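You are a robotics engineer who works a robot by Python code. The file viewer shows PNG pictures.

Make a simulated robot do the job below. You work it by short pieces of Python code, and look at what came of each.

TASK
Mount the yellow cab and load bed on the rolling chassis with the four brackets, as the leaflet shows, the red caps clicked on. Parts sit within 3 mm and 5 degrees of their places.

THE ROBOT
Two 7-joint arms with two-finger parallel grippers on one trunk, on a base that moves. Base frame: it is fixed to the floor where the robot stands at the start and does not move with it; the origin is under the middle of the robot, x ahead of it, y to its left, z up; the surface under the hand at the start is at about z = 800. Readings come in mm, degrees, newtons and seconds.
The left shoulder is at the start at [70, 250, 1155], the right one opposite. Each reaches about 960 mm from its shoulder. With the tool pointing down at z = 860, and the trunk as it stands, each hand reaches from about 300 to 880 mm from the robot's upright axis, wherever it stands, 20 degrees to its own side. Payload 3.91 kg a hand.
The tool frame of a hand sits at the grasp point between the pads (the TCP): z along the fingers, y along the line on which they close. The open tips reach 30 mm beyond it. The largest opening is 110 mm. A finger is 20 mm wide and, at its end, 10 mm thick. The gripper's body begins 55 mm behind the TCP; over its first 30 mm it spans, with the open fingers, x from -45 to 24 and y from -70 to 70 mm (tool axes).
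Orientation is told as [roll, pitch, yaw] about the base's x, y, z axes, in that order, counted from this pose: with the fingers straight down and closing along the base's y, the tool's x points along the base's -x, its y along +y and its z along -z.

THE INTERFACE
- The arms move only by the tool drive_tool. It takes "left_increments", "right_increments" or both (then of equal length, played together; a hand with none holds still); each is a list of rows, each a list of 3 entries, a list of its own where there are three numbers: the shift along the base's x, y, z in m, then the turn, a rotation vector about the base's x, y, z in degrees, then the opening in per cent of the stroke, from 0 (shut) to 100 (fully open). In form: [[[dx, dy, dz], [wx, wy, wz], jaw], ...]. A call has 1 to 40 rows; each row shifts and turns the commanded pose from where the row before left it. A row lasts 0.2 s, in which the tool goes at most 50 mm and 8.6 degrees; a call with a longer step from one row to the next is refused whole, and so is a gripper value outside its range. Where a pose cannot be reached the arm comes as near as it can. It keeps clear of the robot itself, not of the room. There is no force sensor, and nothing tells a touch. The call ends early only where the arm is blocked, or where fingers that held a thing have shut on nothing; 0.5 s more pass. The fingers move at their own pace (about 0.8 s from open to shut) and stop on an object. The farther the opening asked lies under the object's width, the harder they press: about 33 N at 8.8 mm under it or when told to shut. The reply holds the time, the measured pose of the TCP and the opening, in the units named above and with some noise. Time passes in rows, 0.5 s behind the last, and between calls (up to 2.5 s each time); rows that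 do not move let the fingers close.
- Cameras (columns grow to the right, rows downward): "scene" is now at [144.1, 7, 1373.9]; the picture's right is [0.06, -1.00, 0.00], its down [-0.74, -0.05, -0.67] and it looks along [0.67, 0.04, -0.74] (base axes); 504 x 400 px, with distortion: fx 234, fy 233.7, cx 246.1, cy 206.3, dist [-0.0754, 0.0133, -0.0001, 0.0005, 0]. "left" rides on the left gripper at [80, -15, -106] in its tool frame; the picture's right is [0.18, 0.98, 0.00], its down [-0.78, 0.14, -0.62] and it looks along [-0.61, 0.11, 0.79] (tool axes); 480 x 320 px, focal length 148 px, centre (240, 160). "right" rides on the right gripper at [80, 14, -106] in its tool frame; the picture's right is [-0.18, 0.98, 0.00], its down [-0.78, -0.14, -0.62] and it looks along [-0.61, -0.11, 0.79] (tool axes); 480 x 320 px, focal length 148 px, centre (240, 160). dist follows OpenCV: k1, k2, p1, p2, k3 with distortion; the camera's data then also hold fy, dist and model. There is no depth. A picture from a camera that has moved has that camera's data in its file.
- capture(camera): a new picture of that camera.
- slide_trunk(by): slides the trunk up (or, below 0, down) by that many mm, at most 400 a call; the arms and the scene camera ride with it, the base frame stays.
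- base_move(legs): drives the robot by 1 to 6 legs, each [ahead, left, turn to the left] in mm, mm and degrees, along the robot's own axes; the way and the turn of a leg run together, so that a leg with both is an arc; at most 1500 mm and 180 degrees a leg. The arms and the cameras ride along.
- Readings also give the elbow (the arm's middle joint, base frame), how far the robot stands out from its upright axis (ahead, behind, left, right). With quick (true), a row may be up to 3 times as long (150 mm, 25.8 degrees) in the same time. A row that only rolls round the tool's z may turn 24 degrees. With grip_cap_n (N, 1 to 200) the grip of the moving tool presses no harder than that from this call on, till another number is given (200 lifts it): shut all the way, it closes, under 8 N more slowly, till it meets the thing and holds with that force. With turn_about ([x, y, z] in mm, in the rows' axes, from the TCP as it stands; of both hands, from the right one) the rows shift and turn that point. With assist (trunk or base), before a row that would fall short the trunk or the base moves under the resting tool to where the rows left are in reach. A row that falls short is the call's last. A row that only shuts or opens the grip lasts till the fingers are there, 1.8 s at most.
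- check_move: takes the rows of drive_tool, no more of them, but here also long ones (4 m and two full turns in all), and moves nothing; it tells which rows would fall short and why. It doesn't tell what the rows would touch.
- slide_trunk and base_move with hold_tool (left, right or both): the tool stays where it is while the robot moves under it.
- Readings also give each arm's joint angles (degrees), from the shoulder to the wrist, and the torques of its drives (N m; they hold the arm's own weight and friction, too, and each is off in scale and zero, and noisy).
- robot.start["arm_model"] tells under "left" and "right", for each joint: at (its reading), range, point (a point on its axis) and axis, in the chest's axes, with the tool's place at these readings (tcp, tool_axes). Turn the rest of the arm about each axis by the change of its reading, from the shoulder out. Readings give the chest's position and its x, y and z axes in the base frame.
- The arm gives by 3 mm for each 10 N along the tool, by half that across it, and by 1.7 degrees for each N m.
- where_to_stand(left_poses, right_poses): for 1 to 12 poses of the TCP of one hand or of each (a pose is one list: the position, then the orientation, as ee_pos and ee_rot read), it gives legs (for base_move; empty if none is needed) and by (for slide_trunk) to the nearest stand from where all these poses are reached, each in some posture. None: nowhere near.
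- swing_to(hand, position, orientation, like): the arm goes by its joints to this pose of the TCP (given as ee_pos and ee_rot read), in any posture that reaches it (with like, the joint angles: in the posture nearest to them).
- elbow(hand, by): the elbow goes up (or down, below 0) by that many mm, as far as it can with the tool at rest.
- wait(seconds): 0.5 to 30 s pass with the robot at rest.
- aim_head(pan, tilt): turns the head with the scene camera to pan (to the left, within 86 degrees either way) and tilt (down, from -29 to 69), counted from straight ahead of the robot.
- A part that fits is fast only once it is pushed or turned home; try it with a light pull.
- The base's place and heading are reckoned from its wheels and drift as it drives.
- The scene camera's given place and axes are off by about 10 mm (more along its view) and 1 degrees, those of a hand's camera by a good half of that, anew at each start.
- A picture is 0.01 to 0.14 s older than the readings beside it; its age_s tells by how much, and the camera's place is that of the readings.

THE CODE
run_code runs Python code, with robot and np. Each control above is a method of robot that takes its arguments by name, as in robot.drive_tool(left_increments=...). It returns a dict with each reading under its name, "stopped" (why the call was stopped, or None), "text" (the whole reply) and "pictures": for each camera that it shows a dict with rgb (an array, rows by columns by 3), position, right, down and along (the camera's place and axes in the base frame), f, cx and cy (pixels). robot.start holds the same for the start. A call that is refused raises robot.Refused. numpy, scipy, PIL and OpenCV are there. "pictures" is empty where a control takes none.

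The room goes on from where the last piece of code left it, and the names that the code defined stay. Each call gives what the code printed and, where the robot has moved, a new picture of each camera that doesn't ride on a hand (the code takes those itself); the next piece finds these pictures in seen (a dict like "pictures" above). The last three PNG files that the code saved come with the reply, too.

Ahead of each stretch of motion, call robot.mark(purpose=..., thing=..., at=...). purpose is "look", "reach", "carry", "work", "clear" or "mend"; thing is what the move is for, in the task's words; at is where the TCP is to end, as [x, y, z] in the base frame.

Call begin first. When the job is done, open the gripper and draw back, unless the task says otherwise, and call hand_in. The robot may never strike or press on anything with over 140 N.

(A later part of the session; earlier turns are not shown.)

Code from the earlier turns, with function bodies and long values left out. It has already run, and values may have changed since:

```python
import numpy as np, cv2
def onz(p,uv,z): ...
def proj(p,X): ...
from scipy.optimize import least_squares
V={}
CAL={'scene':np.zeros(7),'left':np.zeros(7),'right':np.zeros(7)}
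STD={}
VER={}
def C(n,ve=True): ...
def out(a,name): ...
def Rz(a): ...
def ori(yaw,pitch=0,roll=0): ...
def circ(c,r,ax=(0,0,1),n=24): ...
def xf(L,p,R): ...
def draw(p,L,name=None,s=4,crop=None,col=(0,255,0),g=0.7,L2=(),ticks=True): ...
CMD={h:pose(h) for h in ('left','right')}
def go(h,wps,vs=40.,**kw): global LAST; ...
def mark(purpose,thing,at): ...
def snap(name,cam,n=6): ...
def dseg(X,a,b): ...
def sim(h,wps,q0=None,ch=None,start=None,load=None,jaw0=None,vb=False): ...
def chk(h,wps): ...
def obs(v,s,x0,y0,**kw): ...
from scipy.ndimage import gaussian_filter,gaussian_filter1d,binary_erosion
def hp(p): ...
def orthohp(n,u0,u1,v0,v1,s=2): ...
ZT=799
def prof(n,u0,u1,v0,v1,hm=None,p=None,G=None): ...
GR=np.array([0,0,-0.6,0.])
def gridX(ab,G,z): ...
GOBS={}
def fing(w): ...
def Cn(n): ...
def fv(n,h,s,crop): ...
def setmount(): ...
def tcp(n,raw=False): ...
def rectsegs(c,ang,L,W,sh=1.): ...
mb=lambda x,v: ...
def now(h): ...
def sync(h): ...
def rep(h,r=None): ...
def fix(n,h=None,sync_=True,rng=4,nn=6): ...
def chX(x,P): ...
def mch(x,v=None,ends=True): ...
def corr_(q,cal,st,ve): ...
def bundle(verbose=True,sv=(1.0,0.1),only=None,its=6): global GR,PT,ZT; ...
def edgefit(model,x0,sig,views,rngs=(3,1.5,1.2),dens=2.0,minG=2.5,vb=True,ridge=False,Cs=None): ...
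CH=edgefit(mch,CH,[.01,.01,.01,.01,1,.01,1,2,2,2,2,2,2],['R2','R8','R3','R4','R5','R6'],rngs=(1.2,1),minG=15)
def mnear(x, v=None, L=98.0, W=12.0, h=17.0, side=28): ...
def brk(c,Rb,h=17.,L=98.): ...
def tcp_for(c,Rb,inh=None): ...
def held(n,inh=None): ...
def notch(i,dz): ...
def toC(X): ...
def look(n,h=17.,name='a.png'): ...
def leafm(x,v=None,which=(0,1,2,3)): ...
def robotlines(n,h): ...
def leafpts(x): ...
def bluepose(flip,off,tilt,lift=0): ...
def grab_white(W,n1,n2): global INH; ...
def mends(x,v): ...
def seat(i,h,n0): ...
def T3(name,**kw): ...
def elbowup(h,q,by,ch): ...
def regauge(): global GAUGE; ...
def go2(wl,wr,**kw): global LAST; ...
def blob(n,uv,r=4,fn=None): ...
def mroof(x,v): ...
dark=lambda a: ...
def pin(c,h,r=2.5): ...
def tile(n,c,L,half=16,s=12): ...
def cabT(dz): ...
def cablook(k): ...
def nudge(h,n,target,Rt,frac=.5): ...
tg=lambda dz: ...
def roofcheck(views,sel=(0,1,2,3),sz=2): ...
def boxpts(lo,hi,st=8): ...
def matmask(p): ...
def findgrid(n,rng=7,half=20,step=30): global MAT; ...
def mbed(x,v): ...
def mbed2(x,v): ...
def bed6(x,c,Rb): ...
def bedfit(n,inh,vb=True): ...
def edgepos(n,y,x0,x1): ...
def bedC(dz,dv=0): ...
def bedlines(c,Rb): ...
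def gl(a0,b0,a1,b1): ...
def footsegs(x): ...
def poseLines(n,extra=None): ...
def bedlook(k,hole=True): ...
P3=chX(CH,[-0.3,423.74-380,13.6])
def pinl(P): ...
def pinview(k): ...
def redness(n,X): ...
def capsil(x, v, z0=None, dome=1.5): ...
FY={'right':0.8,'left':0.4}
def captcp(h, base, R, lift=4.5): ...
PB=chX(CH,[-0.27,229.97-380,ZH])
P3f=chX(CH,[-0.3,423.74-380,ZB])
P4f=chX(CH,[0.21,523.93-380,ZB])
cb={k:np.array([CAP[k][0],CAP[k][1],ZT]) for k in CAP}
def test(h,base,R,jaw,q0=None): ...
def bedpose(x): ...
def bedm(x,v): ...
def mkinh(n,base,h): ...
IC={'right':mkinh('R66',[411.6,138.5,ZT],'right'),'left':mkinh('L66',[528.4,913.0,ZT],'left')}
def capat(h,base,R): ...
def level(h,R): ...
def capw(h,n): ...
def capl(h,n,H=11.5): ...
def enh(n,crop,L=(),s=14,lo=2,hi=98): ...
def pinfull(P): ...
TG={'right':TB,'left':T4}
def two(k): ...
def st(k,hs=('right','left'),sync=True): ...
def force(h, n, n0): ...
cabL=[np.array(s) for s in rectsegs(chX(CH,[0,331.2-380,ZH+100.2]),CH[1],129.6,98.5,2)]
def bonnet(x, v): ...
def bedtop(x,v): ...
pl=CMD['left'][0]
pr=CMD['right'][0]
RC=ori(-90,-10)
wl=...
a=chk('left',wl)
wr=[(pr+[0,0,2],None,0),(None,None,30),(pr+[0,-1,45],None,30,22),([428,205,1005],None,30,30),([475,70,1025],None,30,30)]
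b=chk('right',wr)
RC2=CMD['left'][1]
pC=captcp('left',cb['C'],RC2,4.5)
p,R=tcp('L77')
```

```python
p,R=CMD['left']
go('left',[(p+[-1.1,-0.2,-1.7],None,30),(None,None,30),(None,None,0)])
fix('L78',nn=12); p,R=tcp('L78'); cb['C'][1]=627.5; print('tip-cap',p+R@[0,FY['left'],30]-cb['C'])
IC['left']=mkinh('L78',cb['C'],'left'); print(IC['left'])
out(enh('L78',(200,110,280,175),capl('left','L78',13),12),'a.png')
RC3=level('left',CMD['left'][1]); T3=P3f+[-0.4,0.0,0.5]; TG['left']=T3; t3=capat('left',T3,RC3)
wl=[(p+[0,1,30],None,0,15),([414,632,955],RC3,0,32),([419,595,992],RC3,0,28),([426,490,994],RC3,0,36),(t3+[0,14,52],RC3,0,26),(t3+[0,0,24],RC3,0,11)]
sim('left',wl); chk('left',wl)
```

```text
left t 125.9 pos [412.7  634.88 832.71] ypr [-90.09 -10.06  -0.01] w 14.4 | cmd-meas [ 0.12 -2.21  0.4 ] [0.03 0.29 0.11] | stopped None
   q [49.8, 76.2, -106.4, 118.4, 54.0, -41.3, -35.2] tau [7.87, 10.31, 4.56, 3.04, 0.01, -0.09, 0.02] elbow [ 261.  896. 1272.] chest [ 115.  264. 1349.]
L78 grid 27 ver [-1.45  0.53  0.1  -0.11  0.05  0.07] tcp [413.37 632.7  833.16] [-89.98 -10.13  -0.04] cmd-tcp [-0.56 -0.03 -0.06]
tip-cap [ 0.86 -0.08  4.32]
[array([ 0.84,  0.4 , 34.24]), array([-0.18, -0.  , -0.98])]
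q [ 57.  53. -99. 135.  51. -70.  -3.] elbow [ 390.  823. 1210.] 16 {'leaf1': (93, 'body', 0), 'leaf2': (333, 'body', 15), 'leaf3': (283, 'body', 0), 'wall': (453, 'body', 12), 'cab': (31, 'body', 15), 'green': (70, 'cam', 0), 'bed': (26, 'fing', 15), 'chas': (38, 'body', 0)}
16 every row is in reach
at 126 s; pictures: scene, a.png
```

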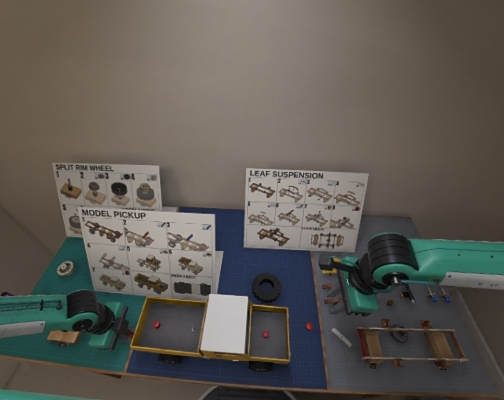

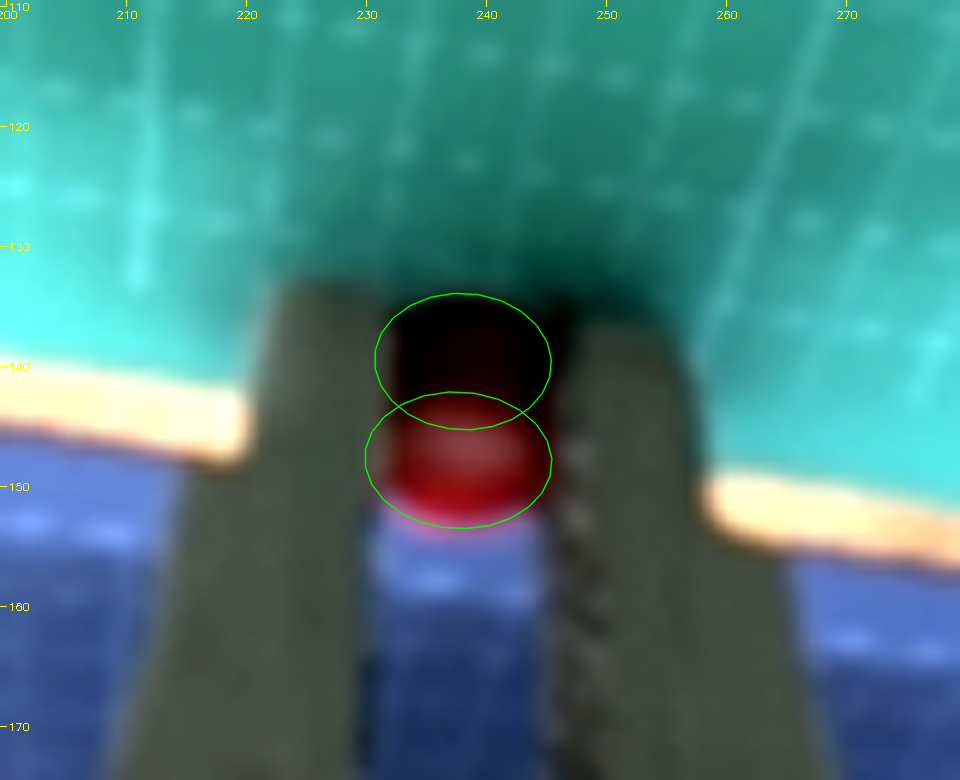

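```python
mark('carry','red caps',t3)
go('left',wl)
st(79,('left',)); fix('S79',nn=10)
out(np.hstack([enh('L79',(222,115,256,158),pinfull(P3)+capl('left','L79',13)),enh('L79',(222,115,256,158))]),'a.png')
ab,uv=GOBS['L79']
draw('L79',[x for x in gridX(ab,GR,ZT)]+capsil([*P4f[:2],8,12.5,P4f[2]+.5],'L79'),'b.png',3)
```

```text
left t 129.7 pos [424.01 430.81 947.27] ypr [-90.06 -10.1   -0.01] w 14.3 | cmd-meas [ 2.54 -1.87 -0.11] [-0.03  0.03  0.08] | stopped None
   q [56.6, 53.8, -98.8, 136.0, 50.4, -70.9, -3.2] tau [12.0, 5.24, 6.2, 5.4, -0.03, 0.15, 0.06] elbow [ 386.  826. 1206.] chest [ 116.  263. 1350.]
L79 grid 3 ver [ 0.29  0.11  0.21 -0.   -0.02  0.02] tcp [426.49 428.29 947.55] [-90.03 -10.07   0.04] cmd-tcp [ 0.06  0.65 -0.38]
    left cap-target [-0.02 -0.61 24.38] [-0.07 -0.07]
S79 grid 39 ver [-0.21 -0.25  0.25  0.   -0.   -0.04]
at 130 s; pictures: scene, a.png, b.png
```

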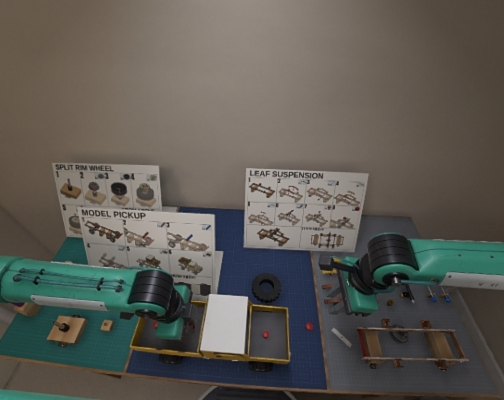

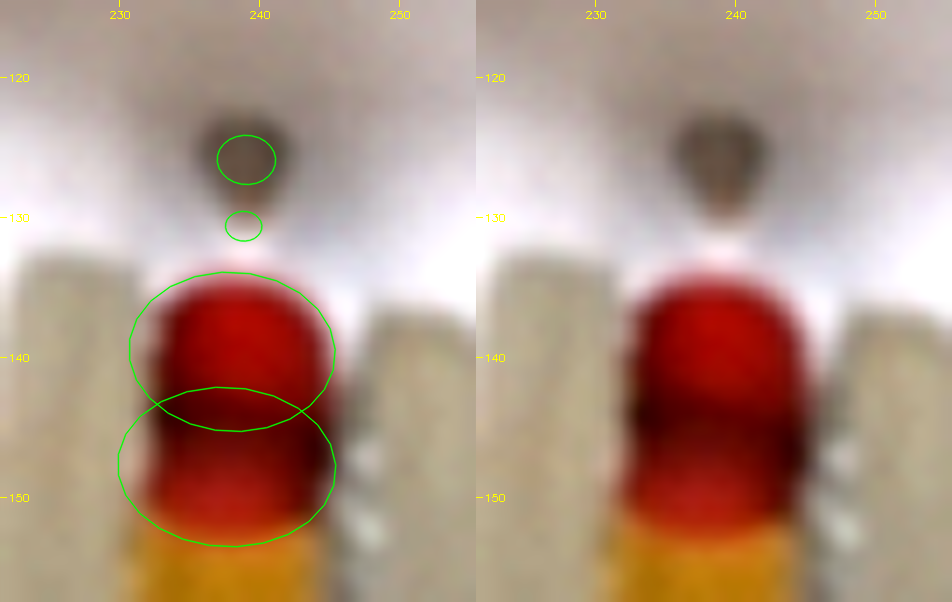

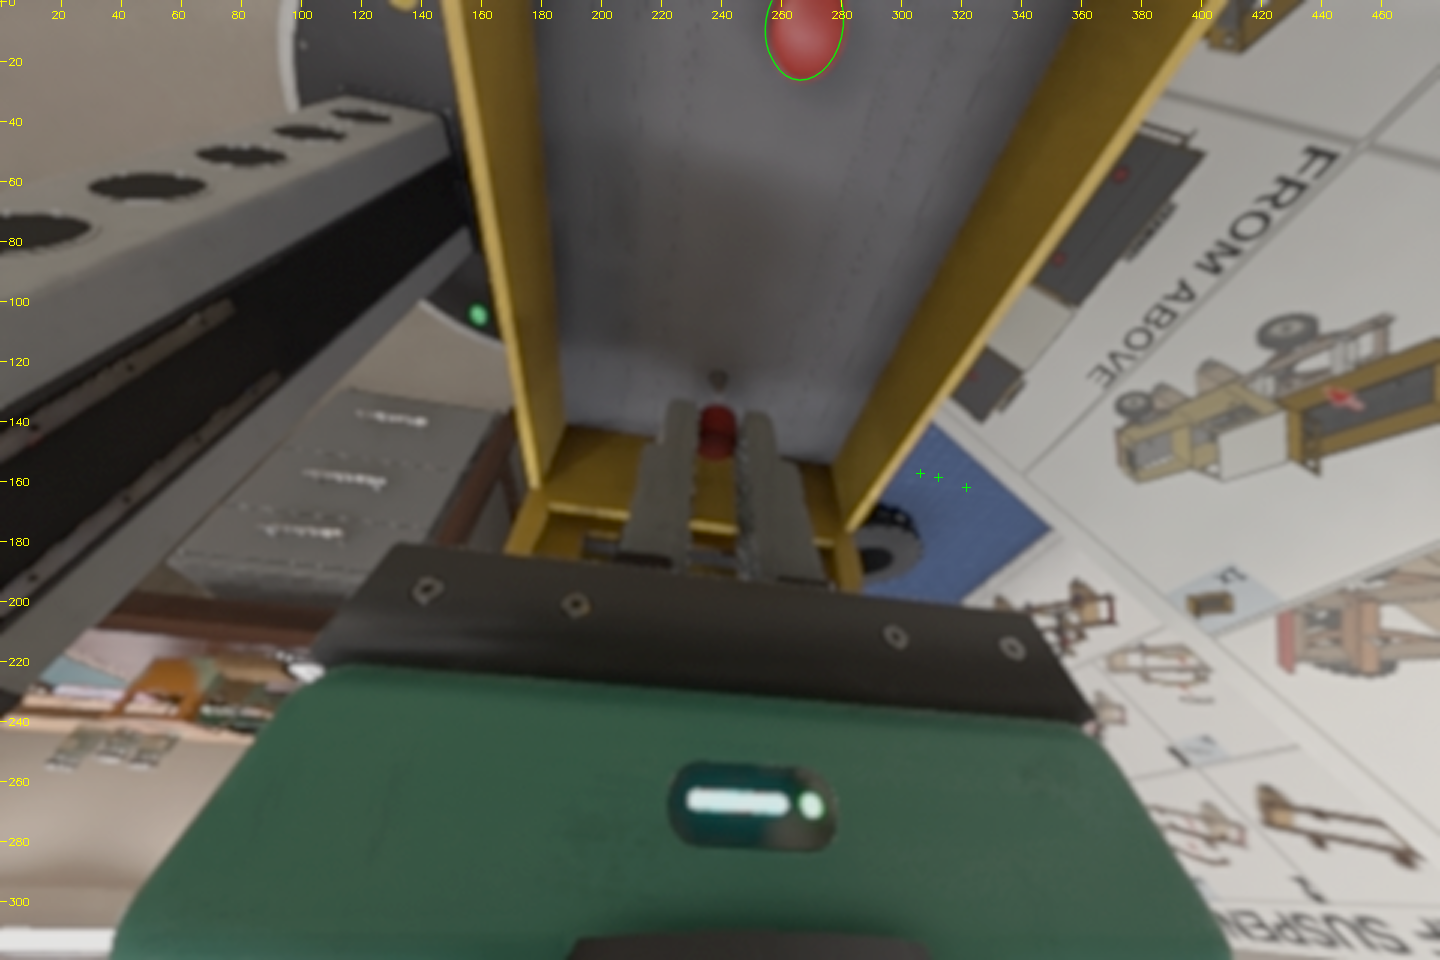

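```python
xb75=edgefit(bedtop,[-1,-.5,0,0],[3,3,3,1],['L75'],rngs=(4,3,2),ridge=True)
cB=bedC(0)+xb75[:3]; RB=Rz(CH[1]+xb75[3]); c4=P4f+[-0.3,-0.2,0.5]
def poseBed(n,sync=True):
    if n not in V: snap(n,'left',12)
    q=V[n]; cam=lambda e:corr_(q,CAL[q['cam']],STD.get(q['stand']),e)
    e=np.zeros(6); im=q['rgb'].astype(np.float32)
    segs=[(np.array([cB+RB@np.array(a) for a in s]),1,30) for s in ([[-62.3,-75,38.9],[-62.3,40,38.9]],[[62.3,-75,38.9],[62.3,-45,38.9]])]
    segs+=[(np.array([cB+RB@np.array(a) for a in s]),0,25) for s in ([[60.6,-40,38.9],[60.6,55,38.9]],)]
    cc=circ(c4+[0,0,12.5],8.05,n=36); segs+=[(cc[i:i+2],0,1) for i in range(36)]
    for rng in (2.5,1.5,1.2):
        p=cam(e); D=[]
        for j,(sg,ridge,m) in enumerate(segs):
            uv=proj(p,sg); Ln=np.linalg.norm(uv[1]-uv[0]); nrm=np.array([uv[0,1]-uv[1,1],uv[1,0]-uv[0,0]])/Ln
            for t in (np.arange(m)+.5)/m:
                X=sg[0]+t*(sg[1]-sg[0]); u=proj(p,X)
                if not(3<u[0]<476 and 3<u[1]<316): continue
                ds=np.arange(-rng-3,rng+3.01,.1); P_=(u+ds[:,None]*nrm).astype(np.float32); pr=cv2.remap(im,P_[None,:,0],P_[None,:,1],cv2.INTER_CUBIC)[0]
                g=gaussian_filter1d(pr.mean(1),12) if ridge else np.linalg.norm(gaussian_filter1d(pr,5,axis=0,order=1),axis=1)*10
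                i=g[30:-30].argmax()
                if i in(0,len(g)-61): continue
                D.append((X,u+ds[30+i]*nrm,nrm,min(j,3)))
        X,U,Nn,Jj=map(np.array,zip(*D))
        f=lambda e:np.r_[((proj(cam(e),X)-U)*Nn).sum(1)/.35,e/np.array([1.5,1,1,.06,.06,.06])]
        s=least_squares(f,e,loss='soft_l1'); e=s.x
    VER[n]=e; GOBS[n]=(np.zeros((0,2)),np.zeros((0,2))); print(n,'lines',len(D),e,'+-',np.sqrt(np.diag(np.linalg.inv(s.jac.T@s.jac))),[round(.35*np.median(s.fun[:len(D)][Jj==j]),2) for j in range(4)])
    b,a=capw('left',n); print('  cap-target',b-TG['left'],np.degrees(a[:2]),'cmd-tcp',CMD['left'][0]-tcp(n)[0])
    if sync: CMD['left']=tcp(n)
poseBed('L79')
hl=blob('L79',(239,125.5),3.2,dark); print(hl,onz(C('L79'),hl,P3f[2]+.5)-T3)
out(np.hstack([enh('L79',(228,118,250,140),[circ(P3+[0,0,3.2],2.5),circ(P3+[0,0,12],1.5)],24),enh('L79',(228,118,250,140),[],24)]),'a.png')
print(edgefit(capsil,[*P4f[:2],8,12.5,P4f[2]+.5],[3,3,.2,.2,.01],['S76'],dens=.7)[:2]-P4f[:2])
out(tile('S76',P3f,pinl(P3)[:1],8,30),'b.png')
```

```text
fit [-1.01  0.32  0.62 -0.18] +- [0.07 0.04 0.08 0.05] n 123 med px 0.09
L79 lines 107 [-0.43 -0.37 -0.21  0.01 -0.01  0.18] +- [0.16 0.14 0.09 0.05 0.06 0.05] [np.float64(0.01), np.float64(-0.1), np.float64(0.1), np.float64(-0.01)]
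  cap-target [-0.46 -1.02 23.93] [-0.06 -0.08] cmd-tcp [0.45 0.42 0.44]
[239.32 125.59] [0.01 0.85 0.  ]
fit [432.68 529.49   7.84  12.5  889.31] +- [0.36 0.4  0.18 0.2  0.01] n 16 med px 0.08
[3.74 5.57]
at 130 s; pictures: a.png, b.png
```

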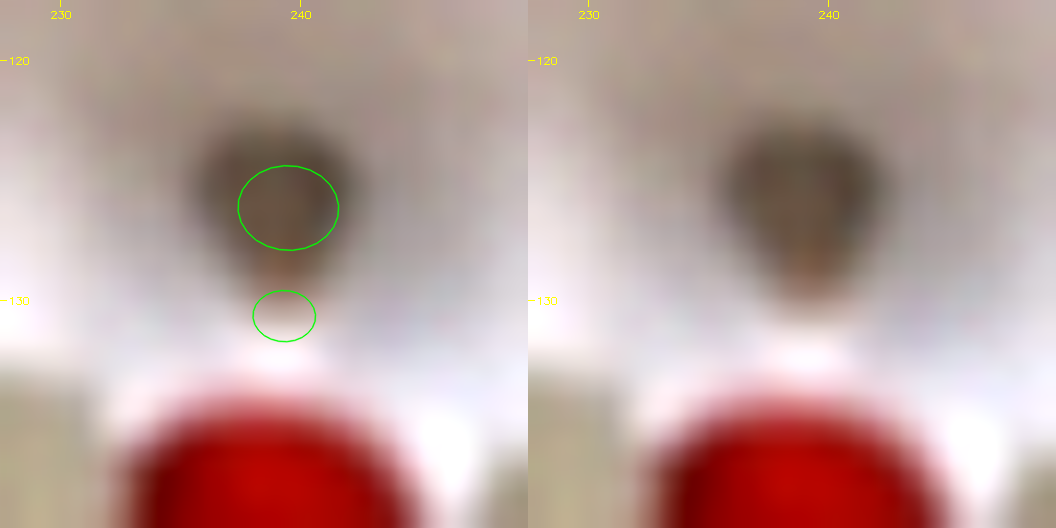

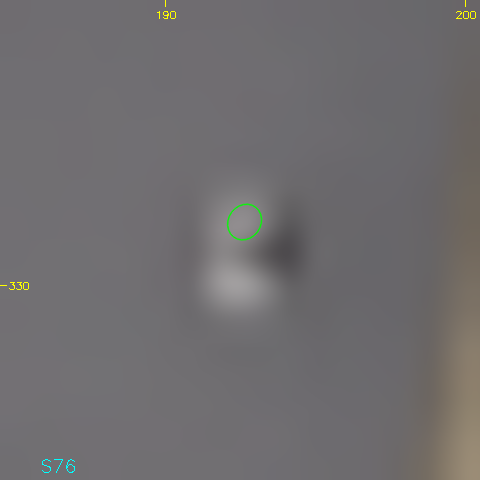

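```python
go('left',[(capat('left',T3+[-0.1,-0.2,11.0],CMD['left'][1]),None,0,4.5)])
poseBed('L80')
out(np.hstack([enh('L80',(222,120,256,158),pinfull(P3)+capl('left','L80',13)),enh('L80',(222,120,256,158))]),'a.png')
fix('S80',nn=8); draw('S80',[],'b.png',8,(130,270,260,370))
```

```text
left t 130.7 pos [426.79 432.25 934.56] ypr [-90.1  -10.05  -0.09] w 14.3 | cmd-meas [-0.39 -3.56 -0.39] [-0.01 -0.11  0.26] | stopped None
   q [55.4, 53.5, -99.4, 134.5, 49.1, -69.7, -3.9] tau [12.51, 5.58, 6.03, 5.35, -0.01, 0.03, 0.12] elbow [ 386.  823. 1204.] chest [ 116.  263. 1350.]
L80 lines 108 [-2.52 -0.85 -1.16 -0.04 -0.01  0.2 ] +- [0.14 0.14 0.08 0.06 0.06 0.05] [np.float64(0.01), np.float64(0.05), np.float64(0.07), np.float64(-0.09)]
  cap-target [ 0.21 -0.13 10.34] [ 0.02 -0.08] cmd-tcp [-0.36 -0.07  0.65]
S80 grid 39 ver [-0.26 -0.15  0.28  0.   -0.01 -0.04]
at 131 s; pictures: scene, a.png, b.png
```

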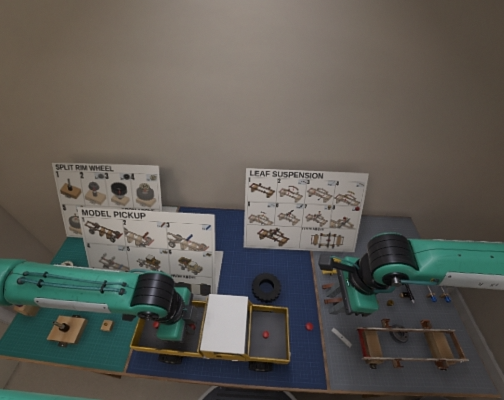

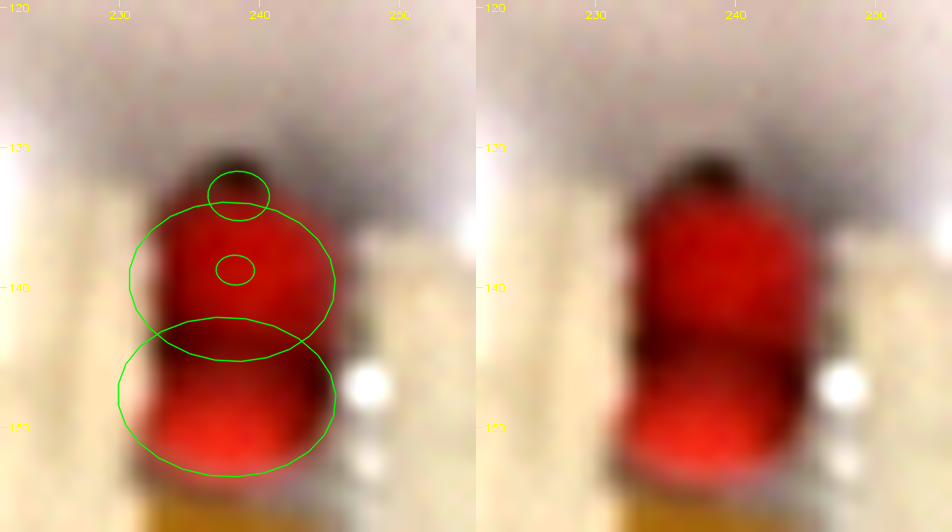

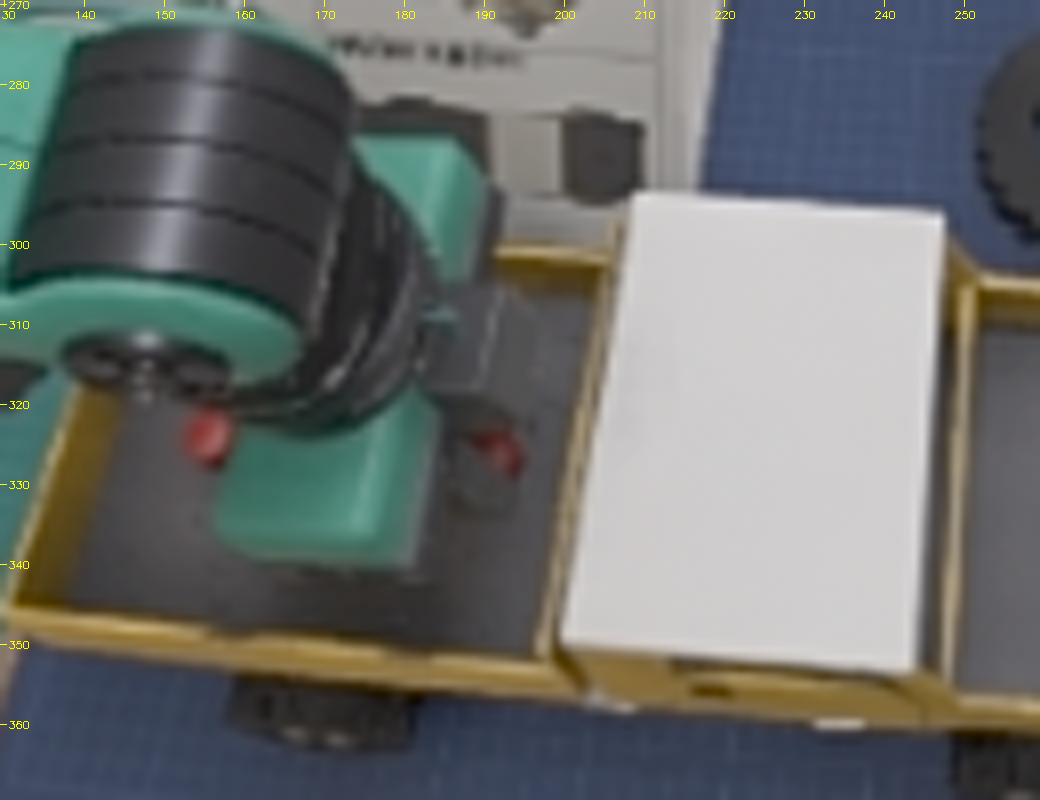

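```python
p,R=CMD['left']
go('left',[(p+[-0.1,0,-7],None,0,1.8)])
poseBed('L81'); print(force('left','L81','L80'))
out(np.hstack([enh('L80',(222,120,256,158),capl('left','L80',13)),enh('L81',(222,120,256,158),capl('left','L81',13))]),'a.png')
```

```text
left t 131.8 pos [426.33 431.04 928.24] ypr [-90.05  -9.96   0.03] w 14.3 | cmd-meas [ 0.33 -2.28 -1.73] [-0.09  0.08  0.15] | stopped None
   q [54.8, 53.2, -99.6, 133.8, 48.3, -69.3, -3.8] tau [11.84, 4.83, 6.04, 5.56, -0.05, 0.15, 0.12] elbow [ 386.  820. 1200.] chest [ 116.  263. 1350.]
L81 lines 106 [-2.67 -0.21 -1.08 -0.08 -0.01  0.16] +- [0.14 0.15 0.08 0.06 0.06 0.05] [np.float64(-0.02), np.float64(-0.01), np.float64(0.04), np.float64(-0.14)]
  cap-target [-0.39 -0.73  4.17] [-0.09 -0.14] cmd-tcp [ 0.57  0.63 -0.83]
[-0.09 -0.83 -0.62]
at 132 s; pictures: scene, a.png
```

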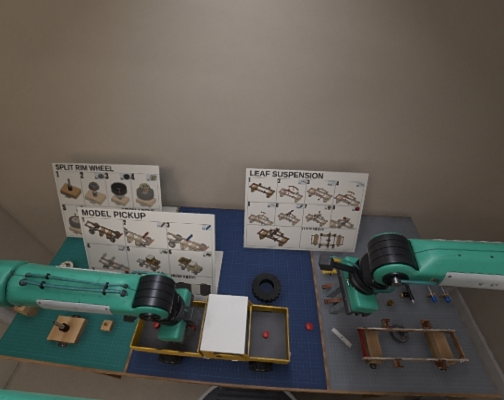

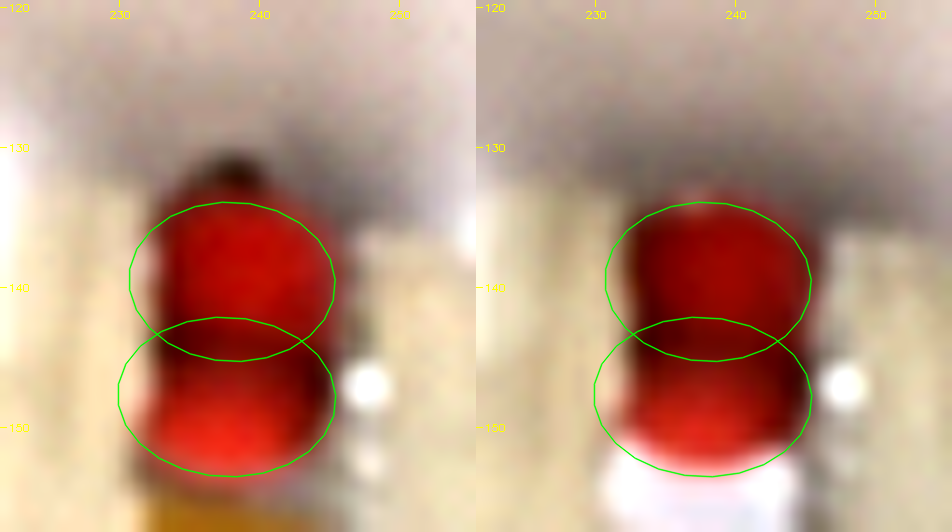

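```python
p,R=CMD['left']
mark('work','red caps',t3)
go('left',[(p+[0.1,0.2,-10.4],None,0,1.8)])
poseBed('L82',sync=False); print(force('left','L82','L80')); fix('S82',nn=12)
out(np.hstack([enh('L81',(222,120,256,158),capl('left','L81',13)),enh('L82',(222,120,256,158),capl('left','L82',13))]),'a.png')
```

```text
left t 133.1 pos [425.91 430.46 924.15] ypr [-90.14 -10.07   0.14] w 14.3 | cmd-meas [ 0.29 -2.12 -7.21] [0.07 0.08 0.26] | stopped None
   q [54.4, 53.1, -99.7, 133.2, 48.1, -68.8, -4.2] tau [9.59, 4.92, 3.78, 0.68, -0.43, 0.15, -0.01] elbow [ 386.  824. 1195.] chest [ 115.  264. 1350.]
L82 lines 109 [-2.02  0.44 -0.9  -0.07 -0.01  0.19] +- [0.13 0.14 0.08 0.06 0.06 0.05] [np.float64(0.01), np.float64(-0.02), np.float64(0.02), np.float64(-0.07)]
  cap-target [-0.04 -0.71  0.27] [-0.21 -0.03] cmd-tcp [-0.19  0.12 -6.49]
[  2.5   -3.34 -16.85]
S82 grid 41 ver [-0.18 -0.23  0.23  0.   -0.   -0.03]
at 133 s; pictures: scene, a.png
```

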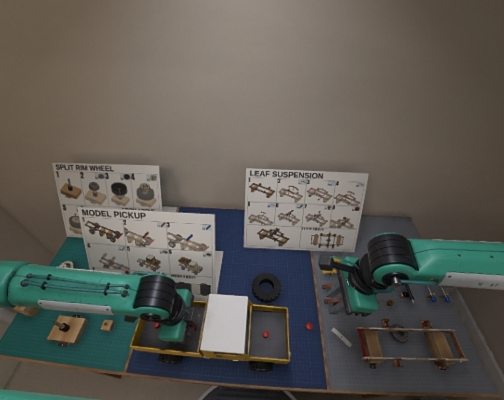

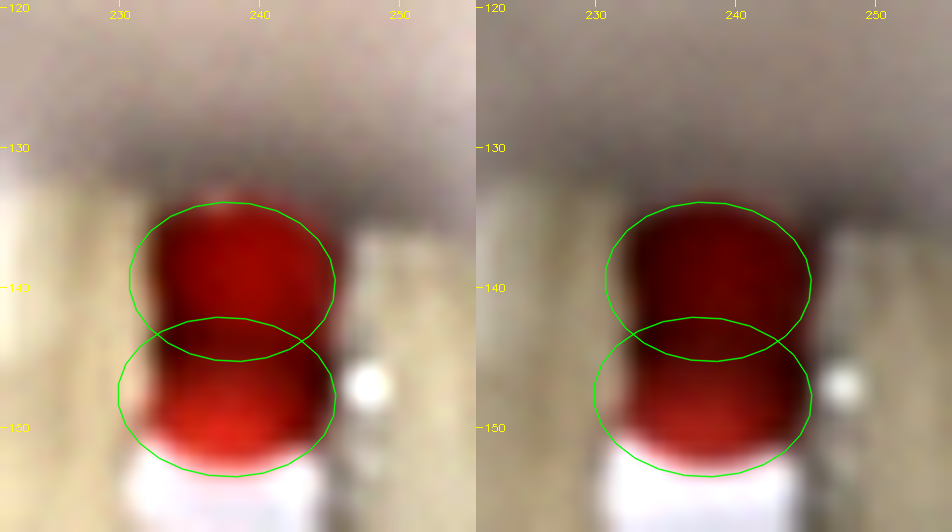

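```python
p,R=CMD['left']
go('left',[(p+[0,0,6.3],None,0,3.2),(p+[0,0,10.5],None,0,1.5)])
poseBed('L83',sync=False); print(force('left','L83','L80')); fix('S83',nn=12)
def ovl(a,b,crop,s):
    A=draw(a,[],None,s,crop).astype(float).mean(2); B=draw(b,[],None,s,crop).astype(float).mean(2); B*=A.mean()/B.mean()
    return np.clip(np.dstack([A,B,B]),0,255).astype(np.uint8)
out(ovl('L82','L83',(130,0,480,230),4),'a.png')
out(ovl('L81','L83',(130,0,480,230),4),'b.png')
```

```text
left t 134.4 pos [426.45 430.92 927.57] ypr [-90.06 -10.1   -0.05] w 14.3 | cmd-meas [-0.26 -2.59 -0.12] [ 0.11 -0.11  0.21] | stopped None
   q [55.5, 53.3, -100.5, 133.7, 48.3, -68.6, -3.6] tau [12.03, 5.5, 6.61, 5.68, 0.05, 0.02, 0.02] elbow [ 387.  821. 1200.] chest [ 116.  263. 1349.]
numpy/_core/fromnumeric.py:3860: RuntimeWarning: Mean of empty slice.
  return _methods._mean(a, axis=axis, dtype=dtype,
numpy/_core/_methods.py:144: RuntimeWarning: invalid value encountered in scalar divide
  ret = ret.dtype.type(ret / rcount)
L83 lines 43 [-1.58 -0.97  0.17  0.01 -0.01  1.  ] +- [0.18 0.18 0.17 0.06 0.06 0.09] [np.float64(0.01), np.float64(nan), np.float64(0.23), np.float64(0.22)]
  cap-target [ 2.28 -1.29  4.59] [-0.01 -0.08] cmd-tcp [-2.54  0.73 -0.32]
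[-0.3   0.13  1.  ]
S83 grid 40 ver [-0.24 -0.22  0.35  0.01 -0.   -0.03]
at 134 s; pictures: scene, a.png, b.png
```

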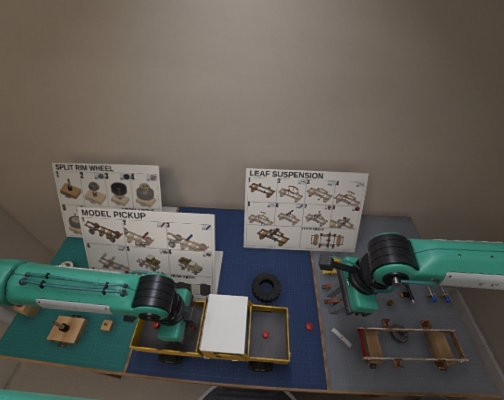

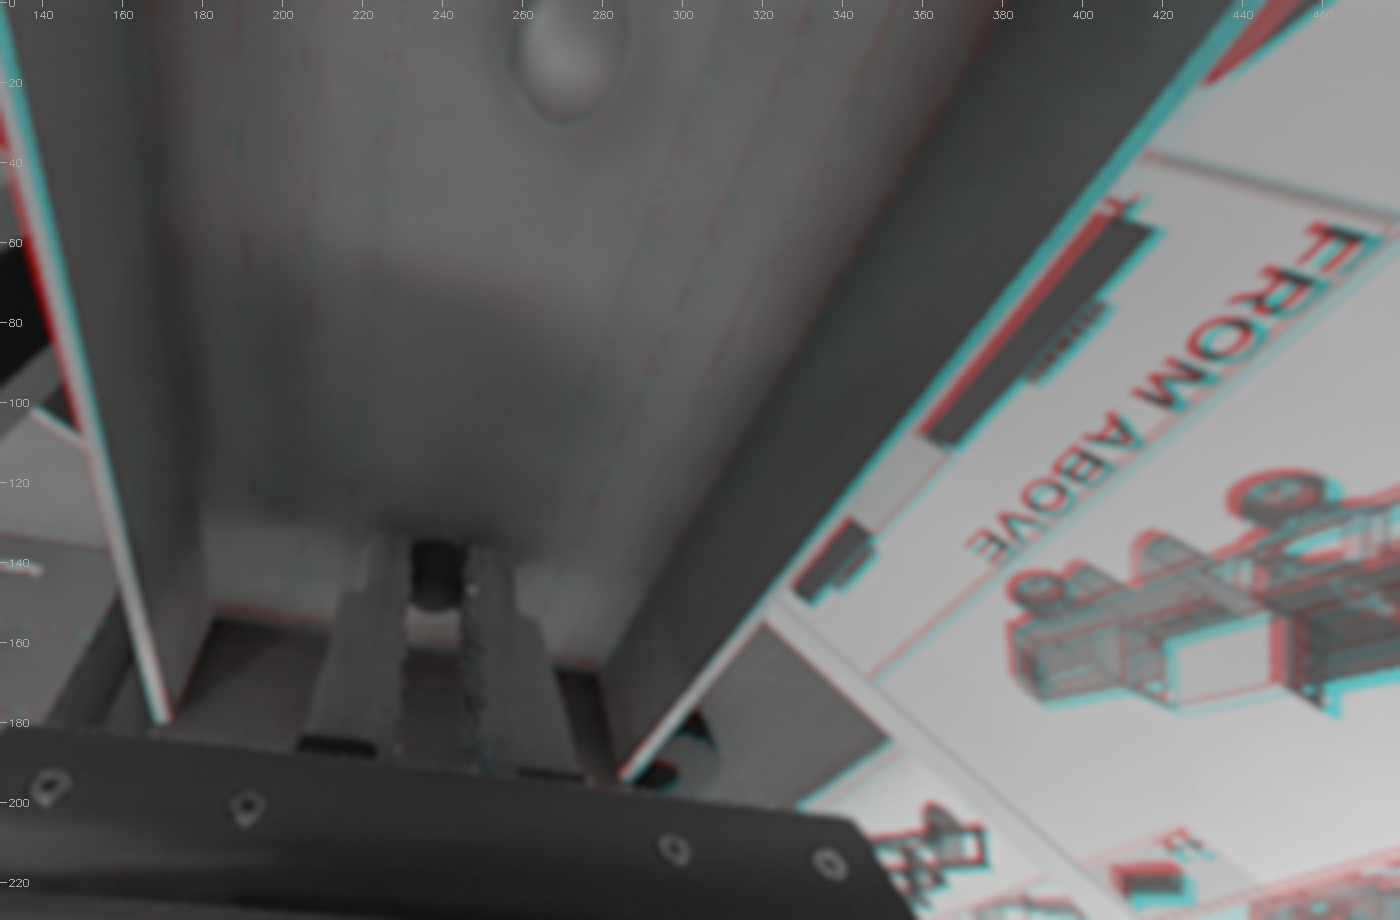

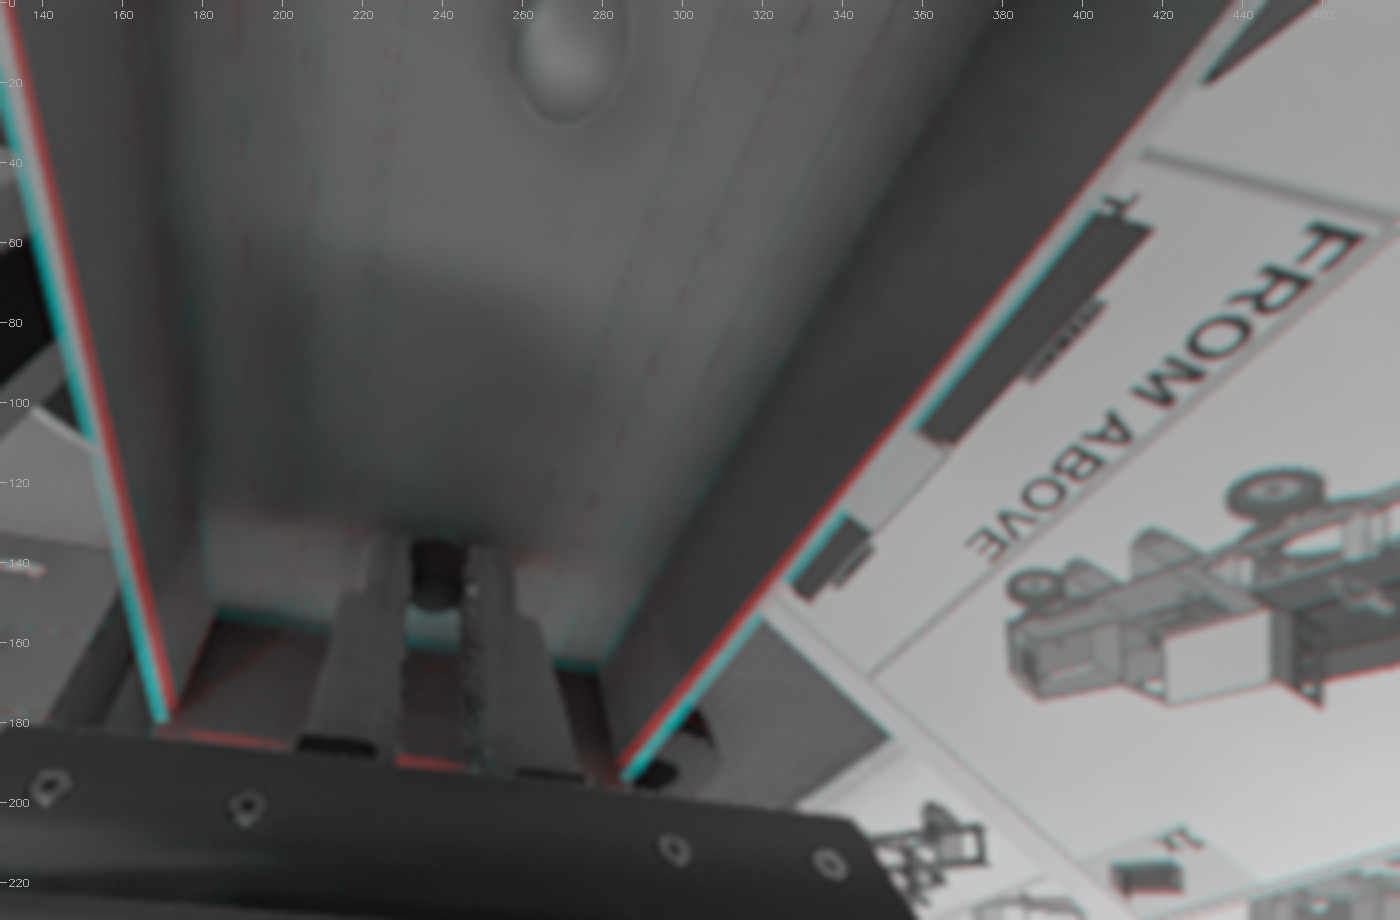

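```python
p,R=CMD['left']
go('left',[(p+[0,0,-6.2],None,0,1.6)])
poseBed('L84',sync=False); print(force('left','L84','L80'))
out(ovl('L82','L84',(130,0,480,230),4),'a.png')
p,R=CMD['left']
wl=[(p+[0,0,2],None,0),(None,None,30),(p+[0,7,45],None,30,22),([432,470,1005],None,30,28),([440,610,1020],None,30,30)]
sim('left',wl); chk('left',wl)
```

```text
left t 135.5 pos [426.1  429.98 924.79] ypr [-90.06 -10.1    0.03] w 14.3 | cmd-meas [ 0.09 -1.65 -3.54] [ 0.11 -0.03  0.2 ] | stopped None
   q [55.1, 53.1, -100.5, 133.3, 48.0, -68.4, -3.7] tau [9.23, 4.55, 3.83, 2.57, 0.07, 0.05, 0.01] elbow [ 387.  821. 1201.] chest [ 115.  262. 1349.]
L84 lines 109 [-1.91  1.14 -1.47 -0.06 -0.    0.07] +- [0.13 0.13 0.08 0.06 0.06 0.04] [np.float64(-0.05), np.float64(-0.01), np.float64(-0.0), np.float64(-0.04)]
  cap-target [-0.03 -0.51  0.31] [-0.09 -0.  ] cmd-tcp [-0.27 -0.1  -2.24]
[ -0.11  -2.43 -12.33]
q [ 67.  87. -95. 136.  74. -64. -39.] elbow [ 215.  910. 1332.] 11 {'leaf1': (116, 'fing', 1), 'leaf2': (322, 'body', 0), 'leaf3': (339, 'fing', 10), 'wall': (441, 'body', 10), 'cab': (13, 'body', 0), 'green': (223, 'fing', 10), 'bed': (24, 'body', 0), 'chas': (20, 'fing', 0)}
11 every row is in reach
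at 136 s; pictures: scene, a.png
```

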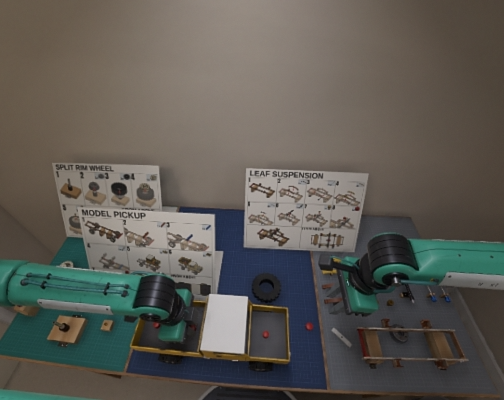

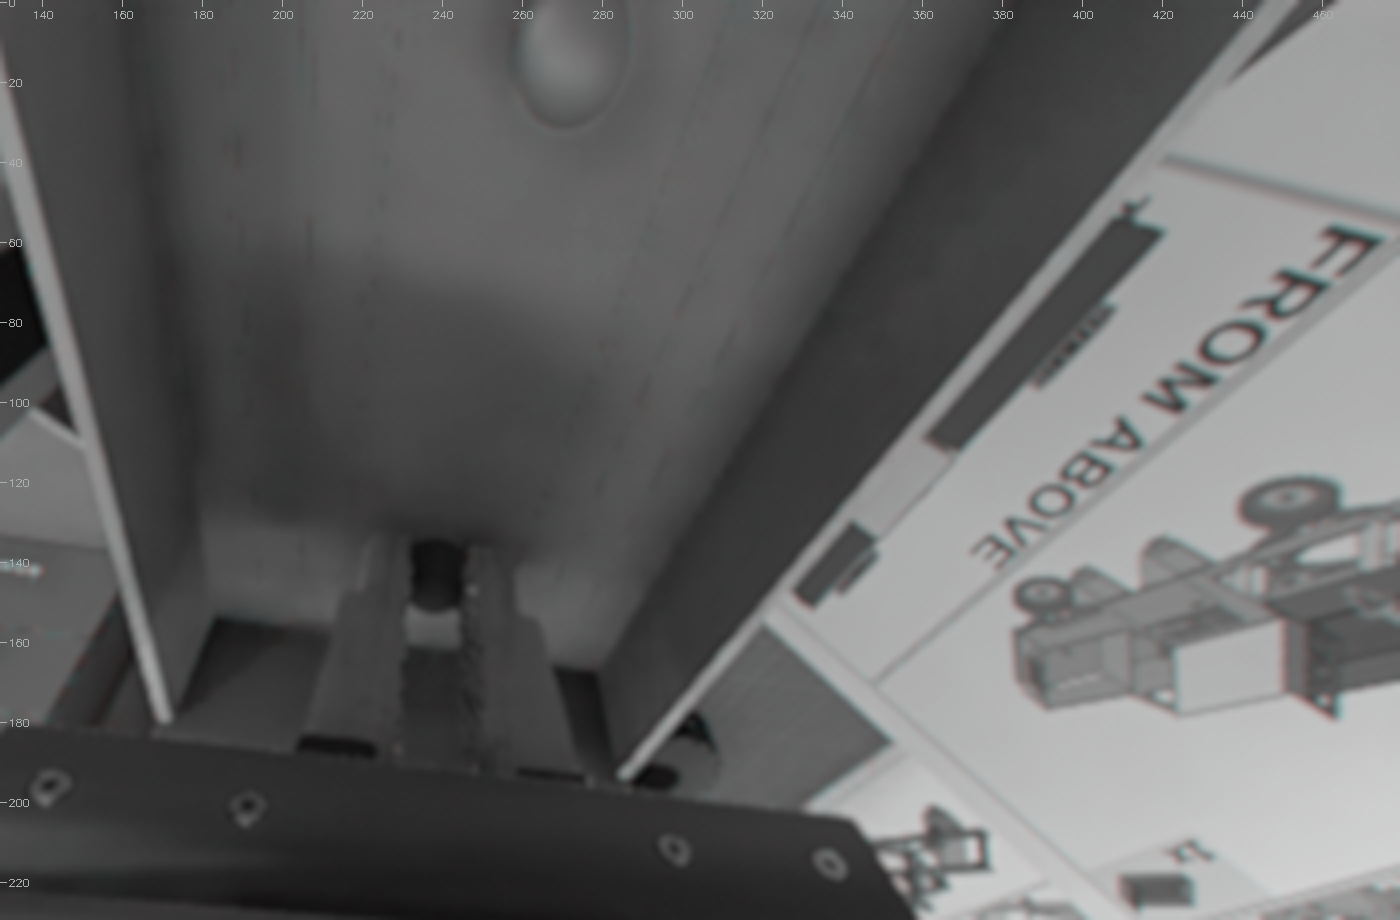

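```python
wl[-1]=([450,650,1015],None,30,36)
b=chk('left',wl); sim('left',wl)
assert 'every row' in b['text']
mark('clear','red caps',wl[-1][0])
go('left',wl)
fix('L85',nn=12); fix('S85',nn=14); fix('R85',nn=8)
roofcheck(['S85'])
def bedtop2(x,v):
    c=bedC(0)+np.r_[x[:3]]; Rr=Rz(CH[1]+x[3])
    return [[c+Rr@np.array(a) for a in s] for s in ([[-55,88,38.9],[55,88,38.9]],[[-62.3,-70 if v[0]=='S' else 20,38.9],[-62.3,82,38.9]],[[62.3,-70 if v[0]=='S' else 20,38.9],[62.3,82,38.9]])]
for vv in (['L85'],['S85'],['L85','S85']): edgefit(bedtop2,[-1,0,0.5,0],[3,3,1,1],vv,rngs=(2,1.5),ridge=True)
red=lambda a:a[...,0]-(a[...,1]+a[...,2])/2
for P in (PB,P3f,P4f):
    X=P+[0,0,9]; print(toC(onz(C('S85'),blob('S85',proj(C('S85'),X),5,red),X[2])))
L=sum([capsil([*P[:2],8,13,P[2]+.5],'S85') for P in (PB,P3f,P4f)],[])
out(np.vstack([draw('S85',L+cabL+bedlines(bedC(0.5),Rz(CH[1]))[:-3],None,6,(110,280,320,380)),draw('S85',[],None,6,(110,280,320,380))]),'a.png')
draw('L85',[],'b.png',3)
out(ovl('S40','S85',(0,150,504,400),3),'c.png')
```

```text
12 every row is in reach
q [ 67.  90. -95. 132.  78. -62. -48.] elbow [ 193.  912. 1341.] 12 {'leaf1': (116, 'fing', 1), 'leaf2': (322, 'body', 0), 'leaf3': (328, 'fing', 11), 'wall': (432, 'body', 11), 'cab': (13, 'body', 0), 'green': (186, 'fing', 11), 'bed': (24, 'body', 0), 'chas': (20, 'fing', 0)}
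left t 138.7 pos [ 450.79  655.58 1014.85] ypr [-90.07 -10.15  -0.01] w 29.5 | cmd-meas [-0.79 -5.58  0.15] [ 0.15 -0.06  0.21] | stopped None
   q [63.2, 91.0, -91.5, 131.9, 78.5, -62.0, -49.2] tau [6.69, 7.3, 7.33, 2.06, -0.03, 0.01, 0.09] elbow [ 190.  915. 1340.] chest [ 114.  264. 1349.]
L85 grid 29 ver [-1.41 -0.1  -0.49 -0.07  0.1   0.05] tcp [ 451.3   652.72 1014.65] [-89.98 -10.18  -0.09] cmd-tcp [-1.3  -2.72  0.35]
S85 grid 42 ver [-0.29 -0.06  0.39  0.   -0.   -0.04]
R85 grid 54 ver [-1.1  -0.74 -0.41 -0.04  0.07 -0.07] tcp [ 475.94   72.57 1023.62] [-89.89  12.23  -0.36] cmd-tcp [ 0.15 -0.01  0.08]
roof [  0.02 229.6    0.23] -0.2274654010411875
fit [-0.44  0.47  0.68 -0.24] +- [0.24 0.41 0.35 0.22] n 48 med px 0.02
fit [-0.97 -0.26  2.21 -0.12] +- [0.21 0.44 0.87 0.15] n 71 med px 0.10
fit [-0.6   0.45  0.69 -0.29] +- [0.11 0.14 0.15 0.11] n 119 med px 0.10
[  0.61 229.43  16.99]
[  1.16 424.83  25.4 ]
[  1.38 525.24  25.4 ]
at 139 s; pictures: scene, a.png, b.png, c.png
```

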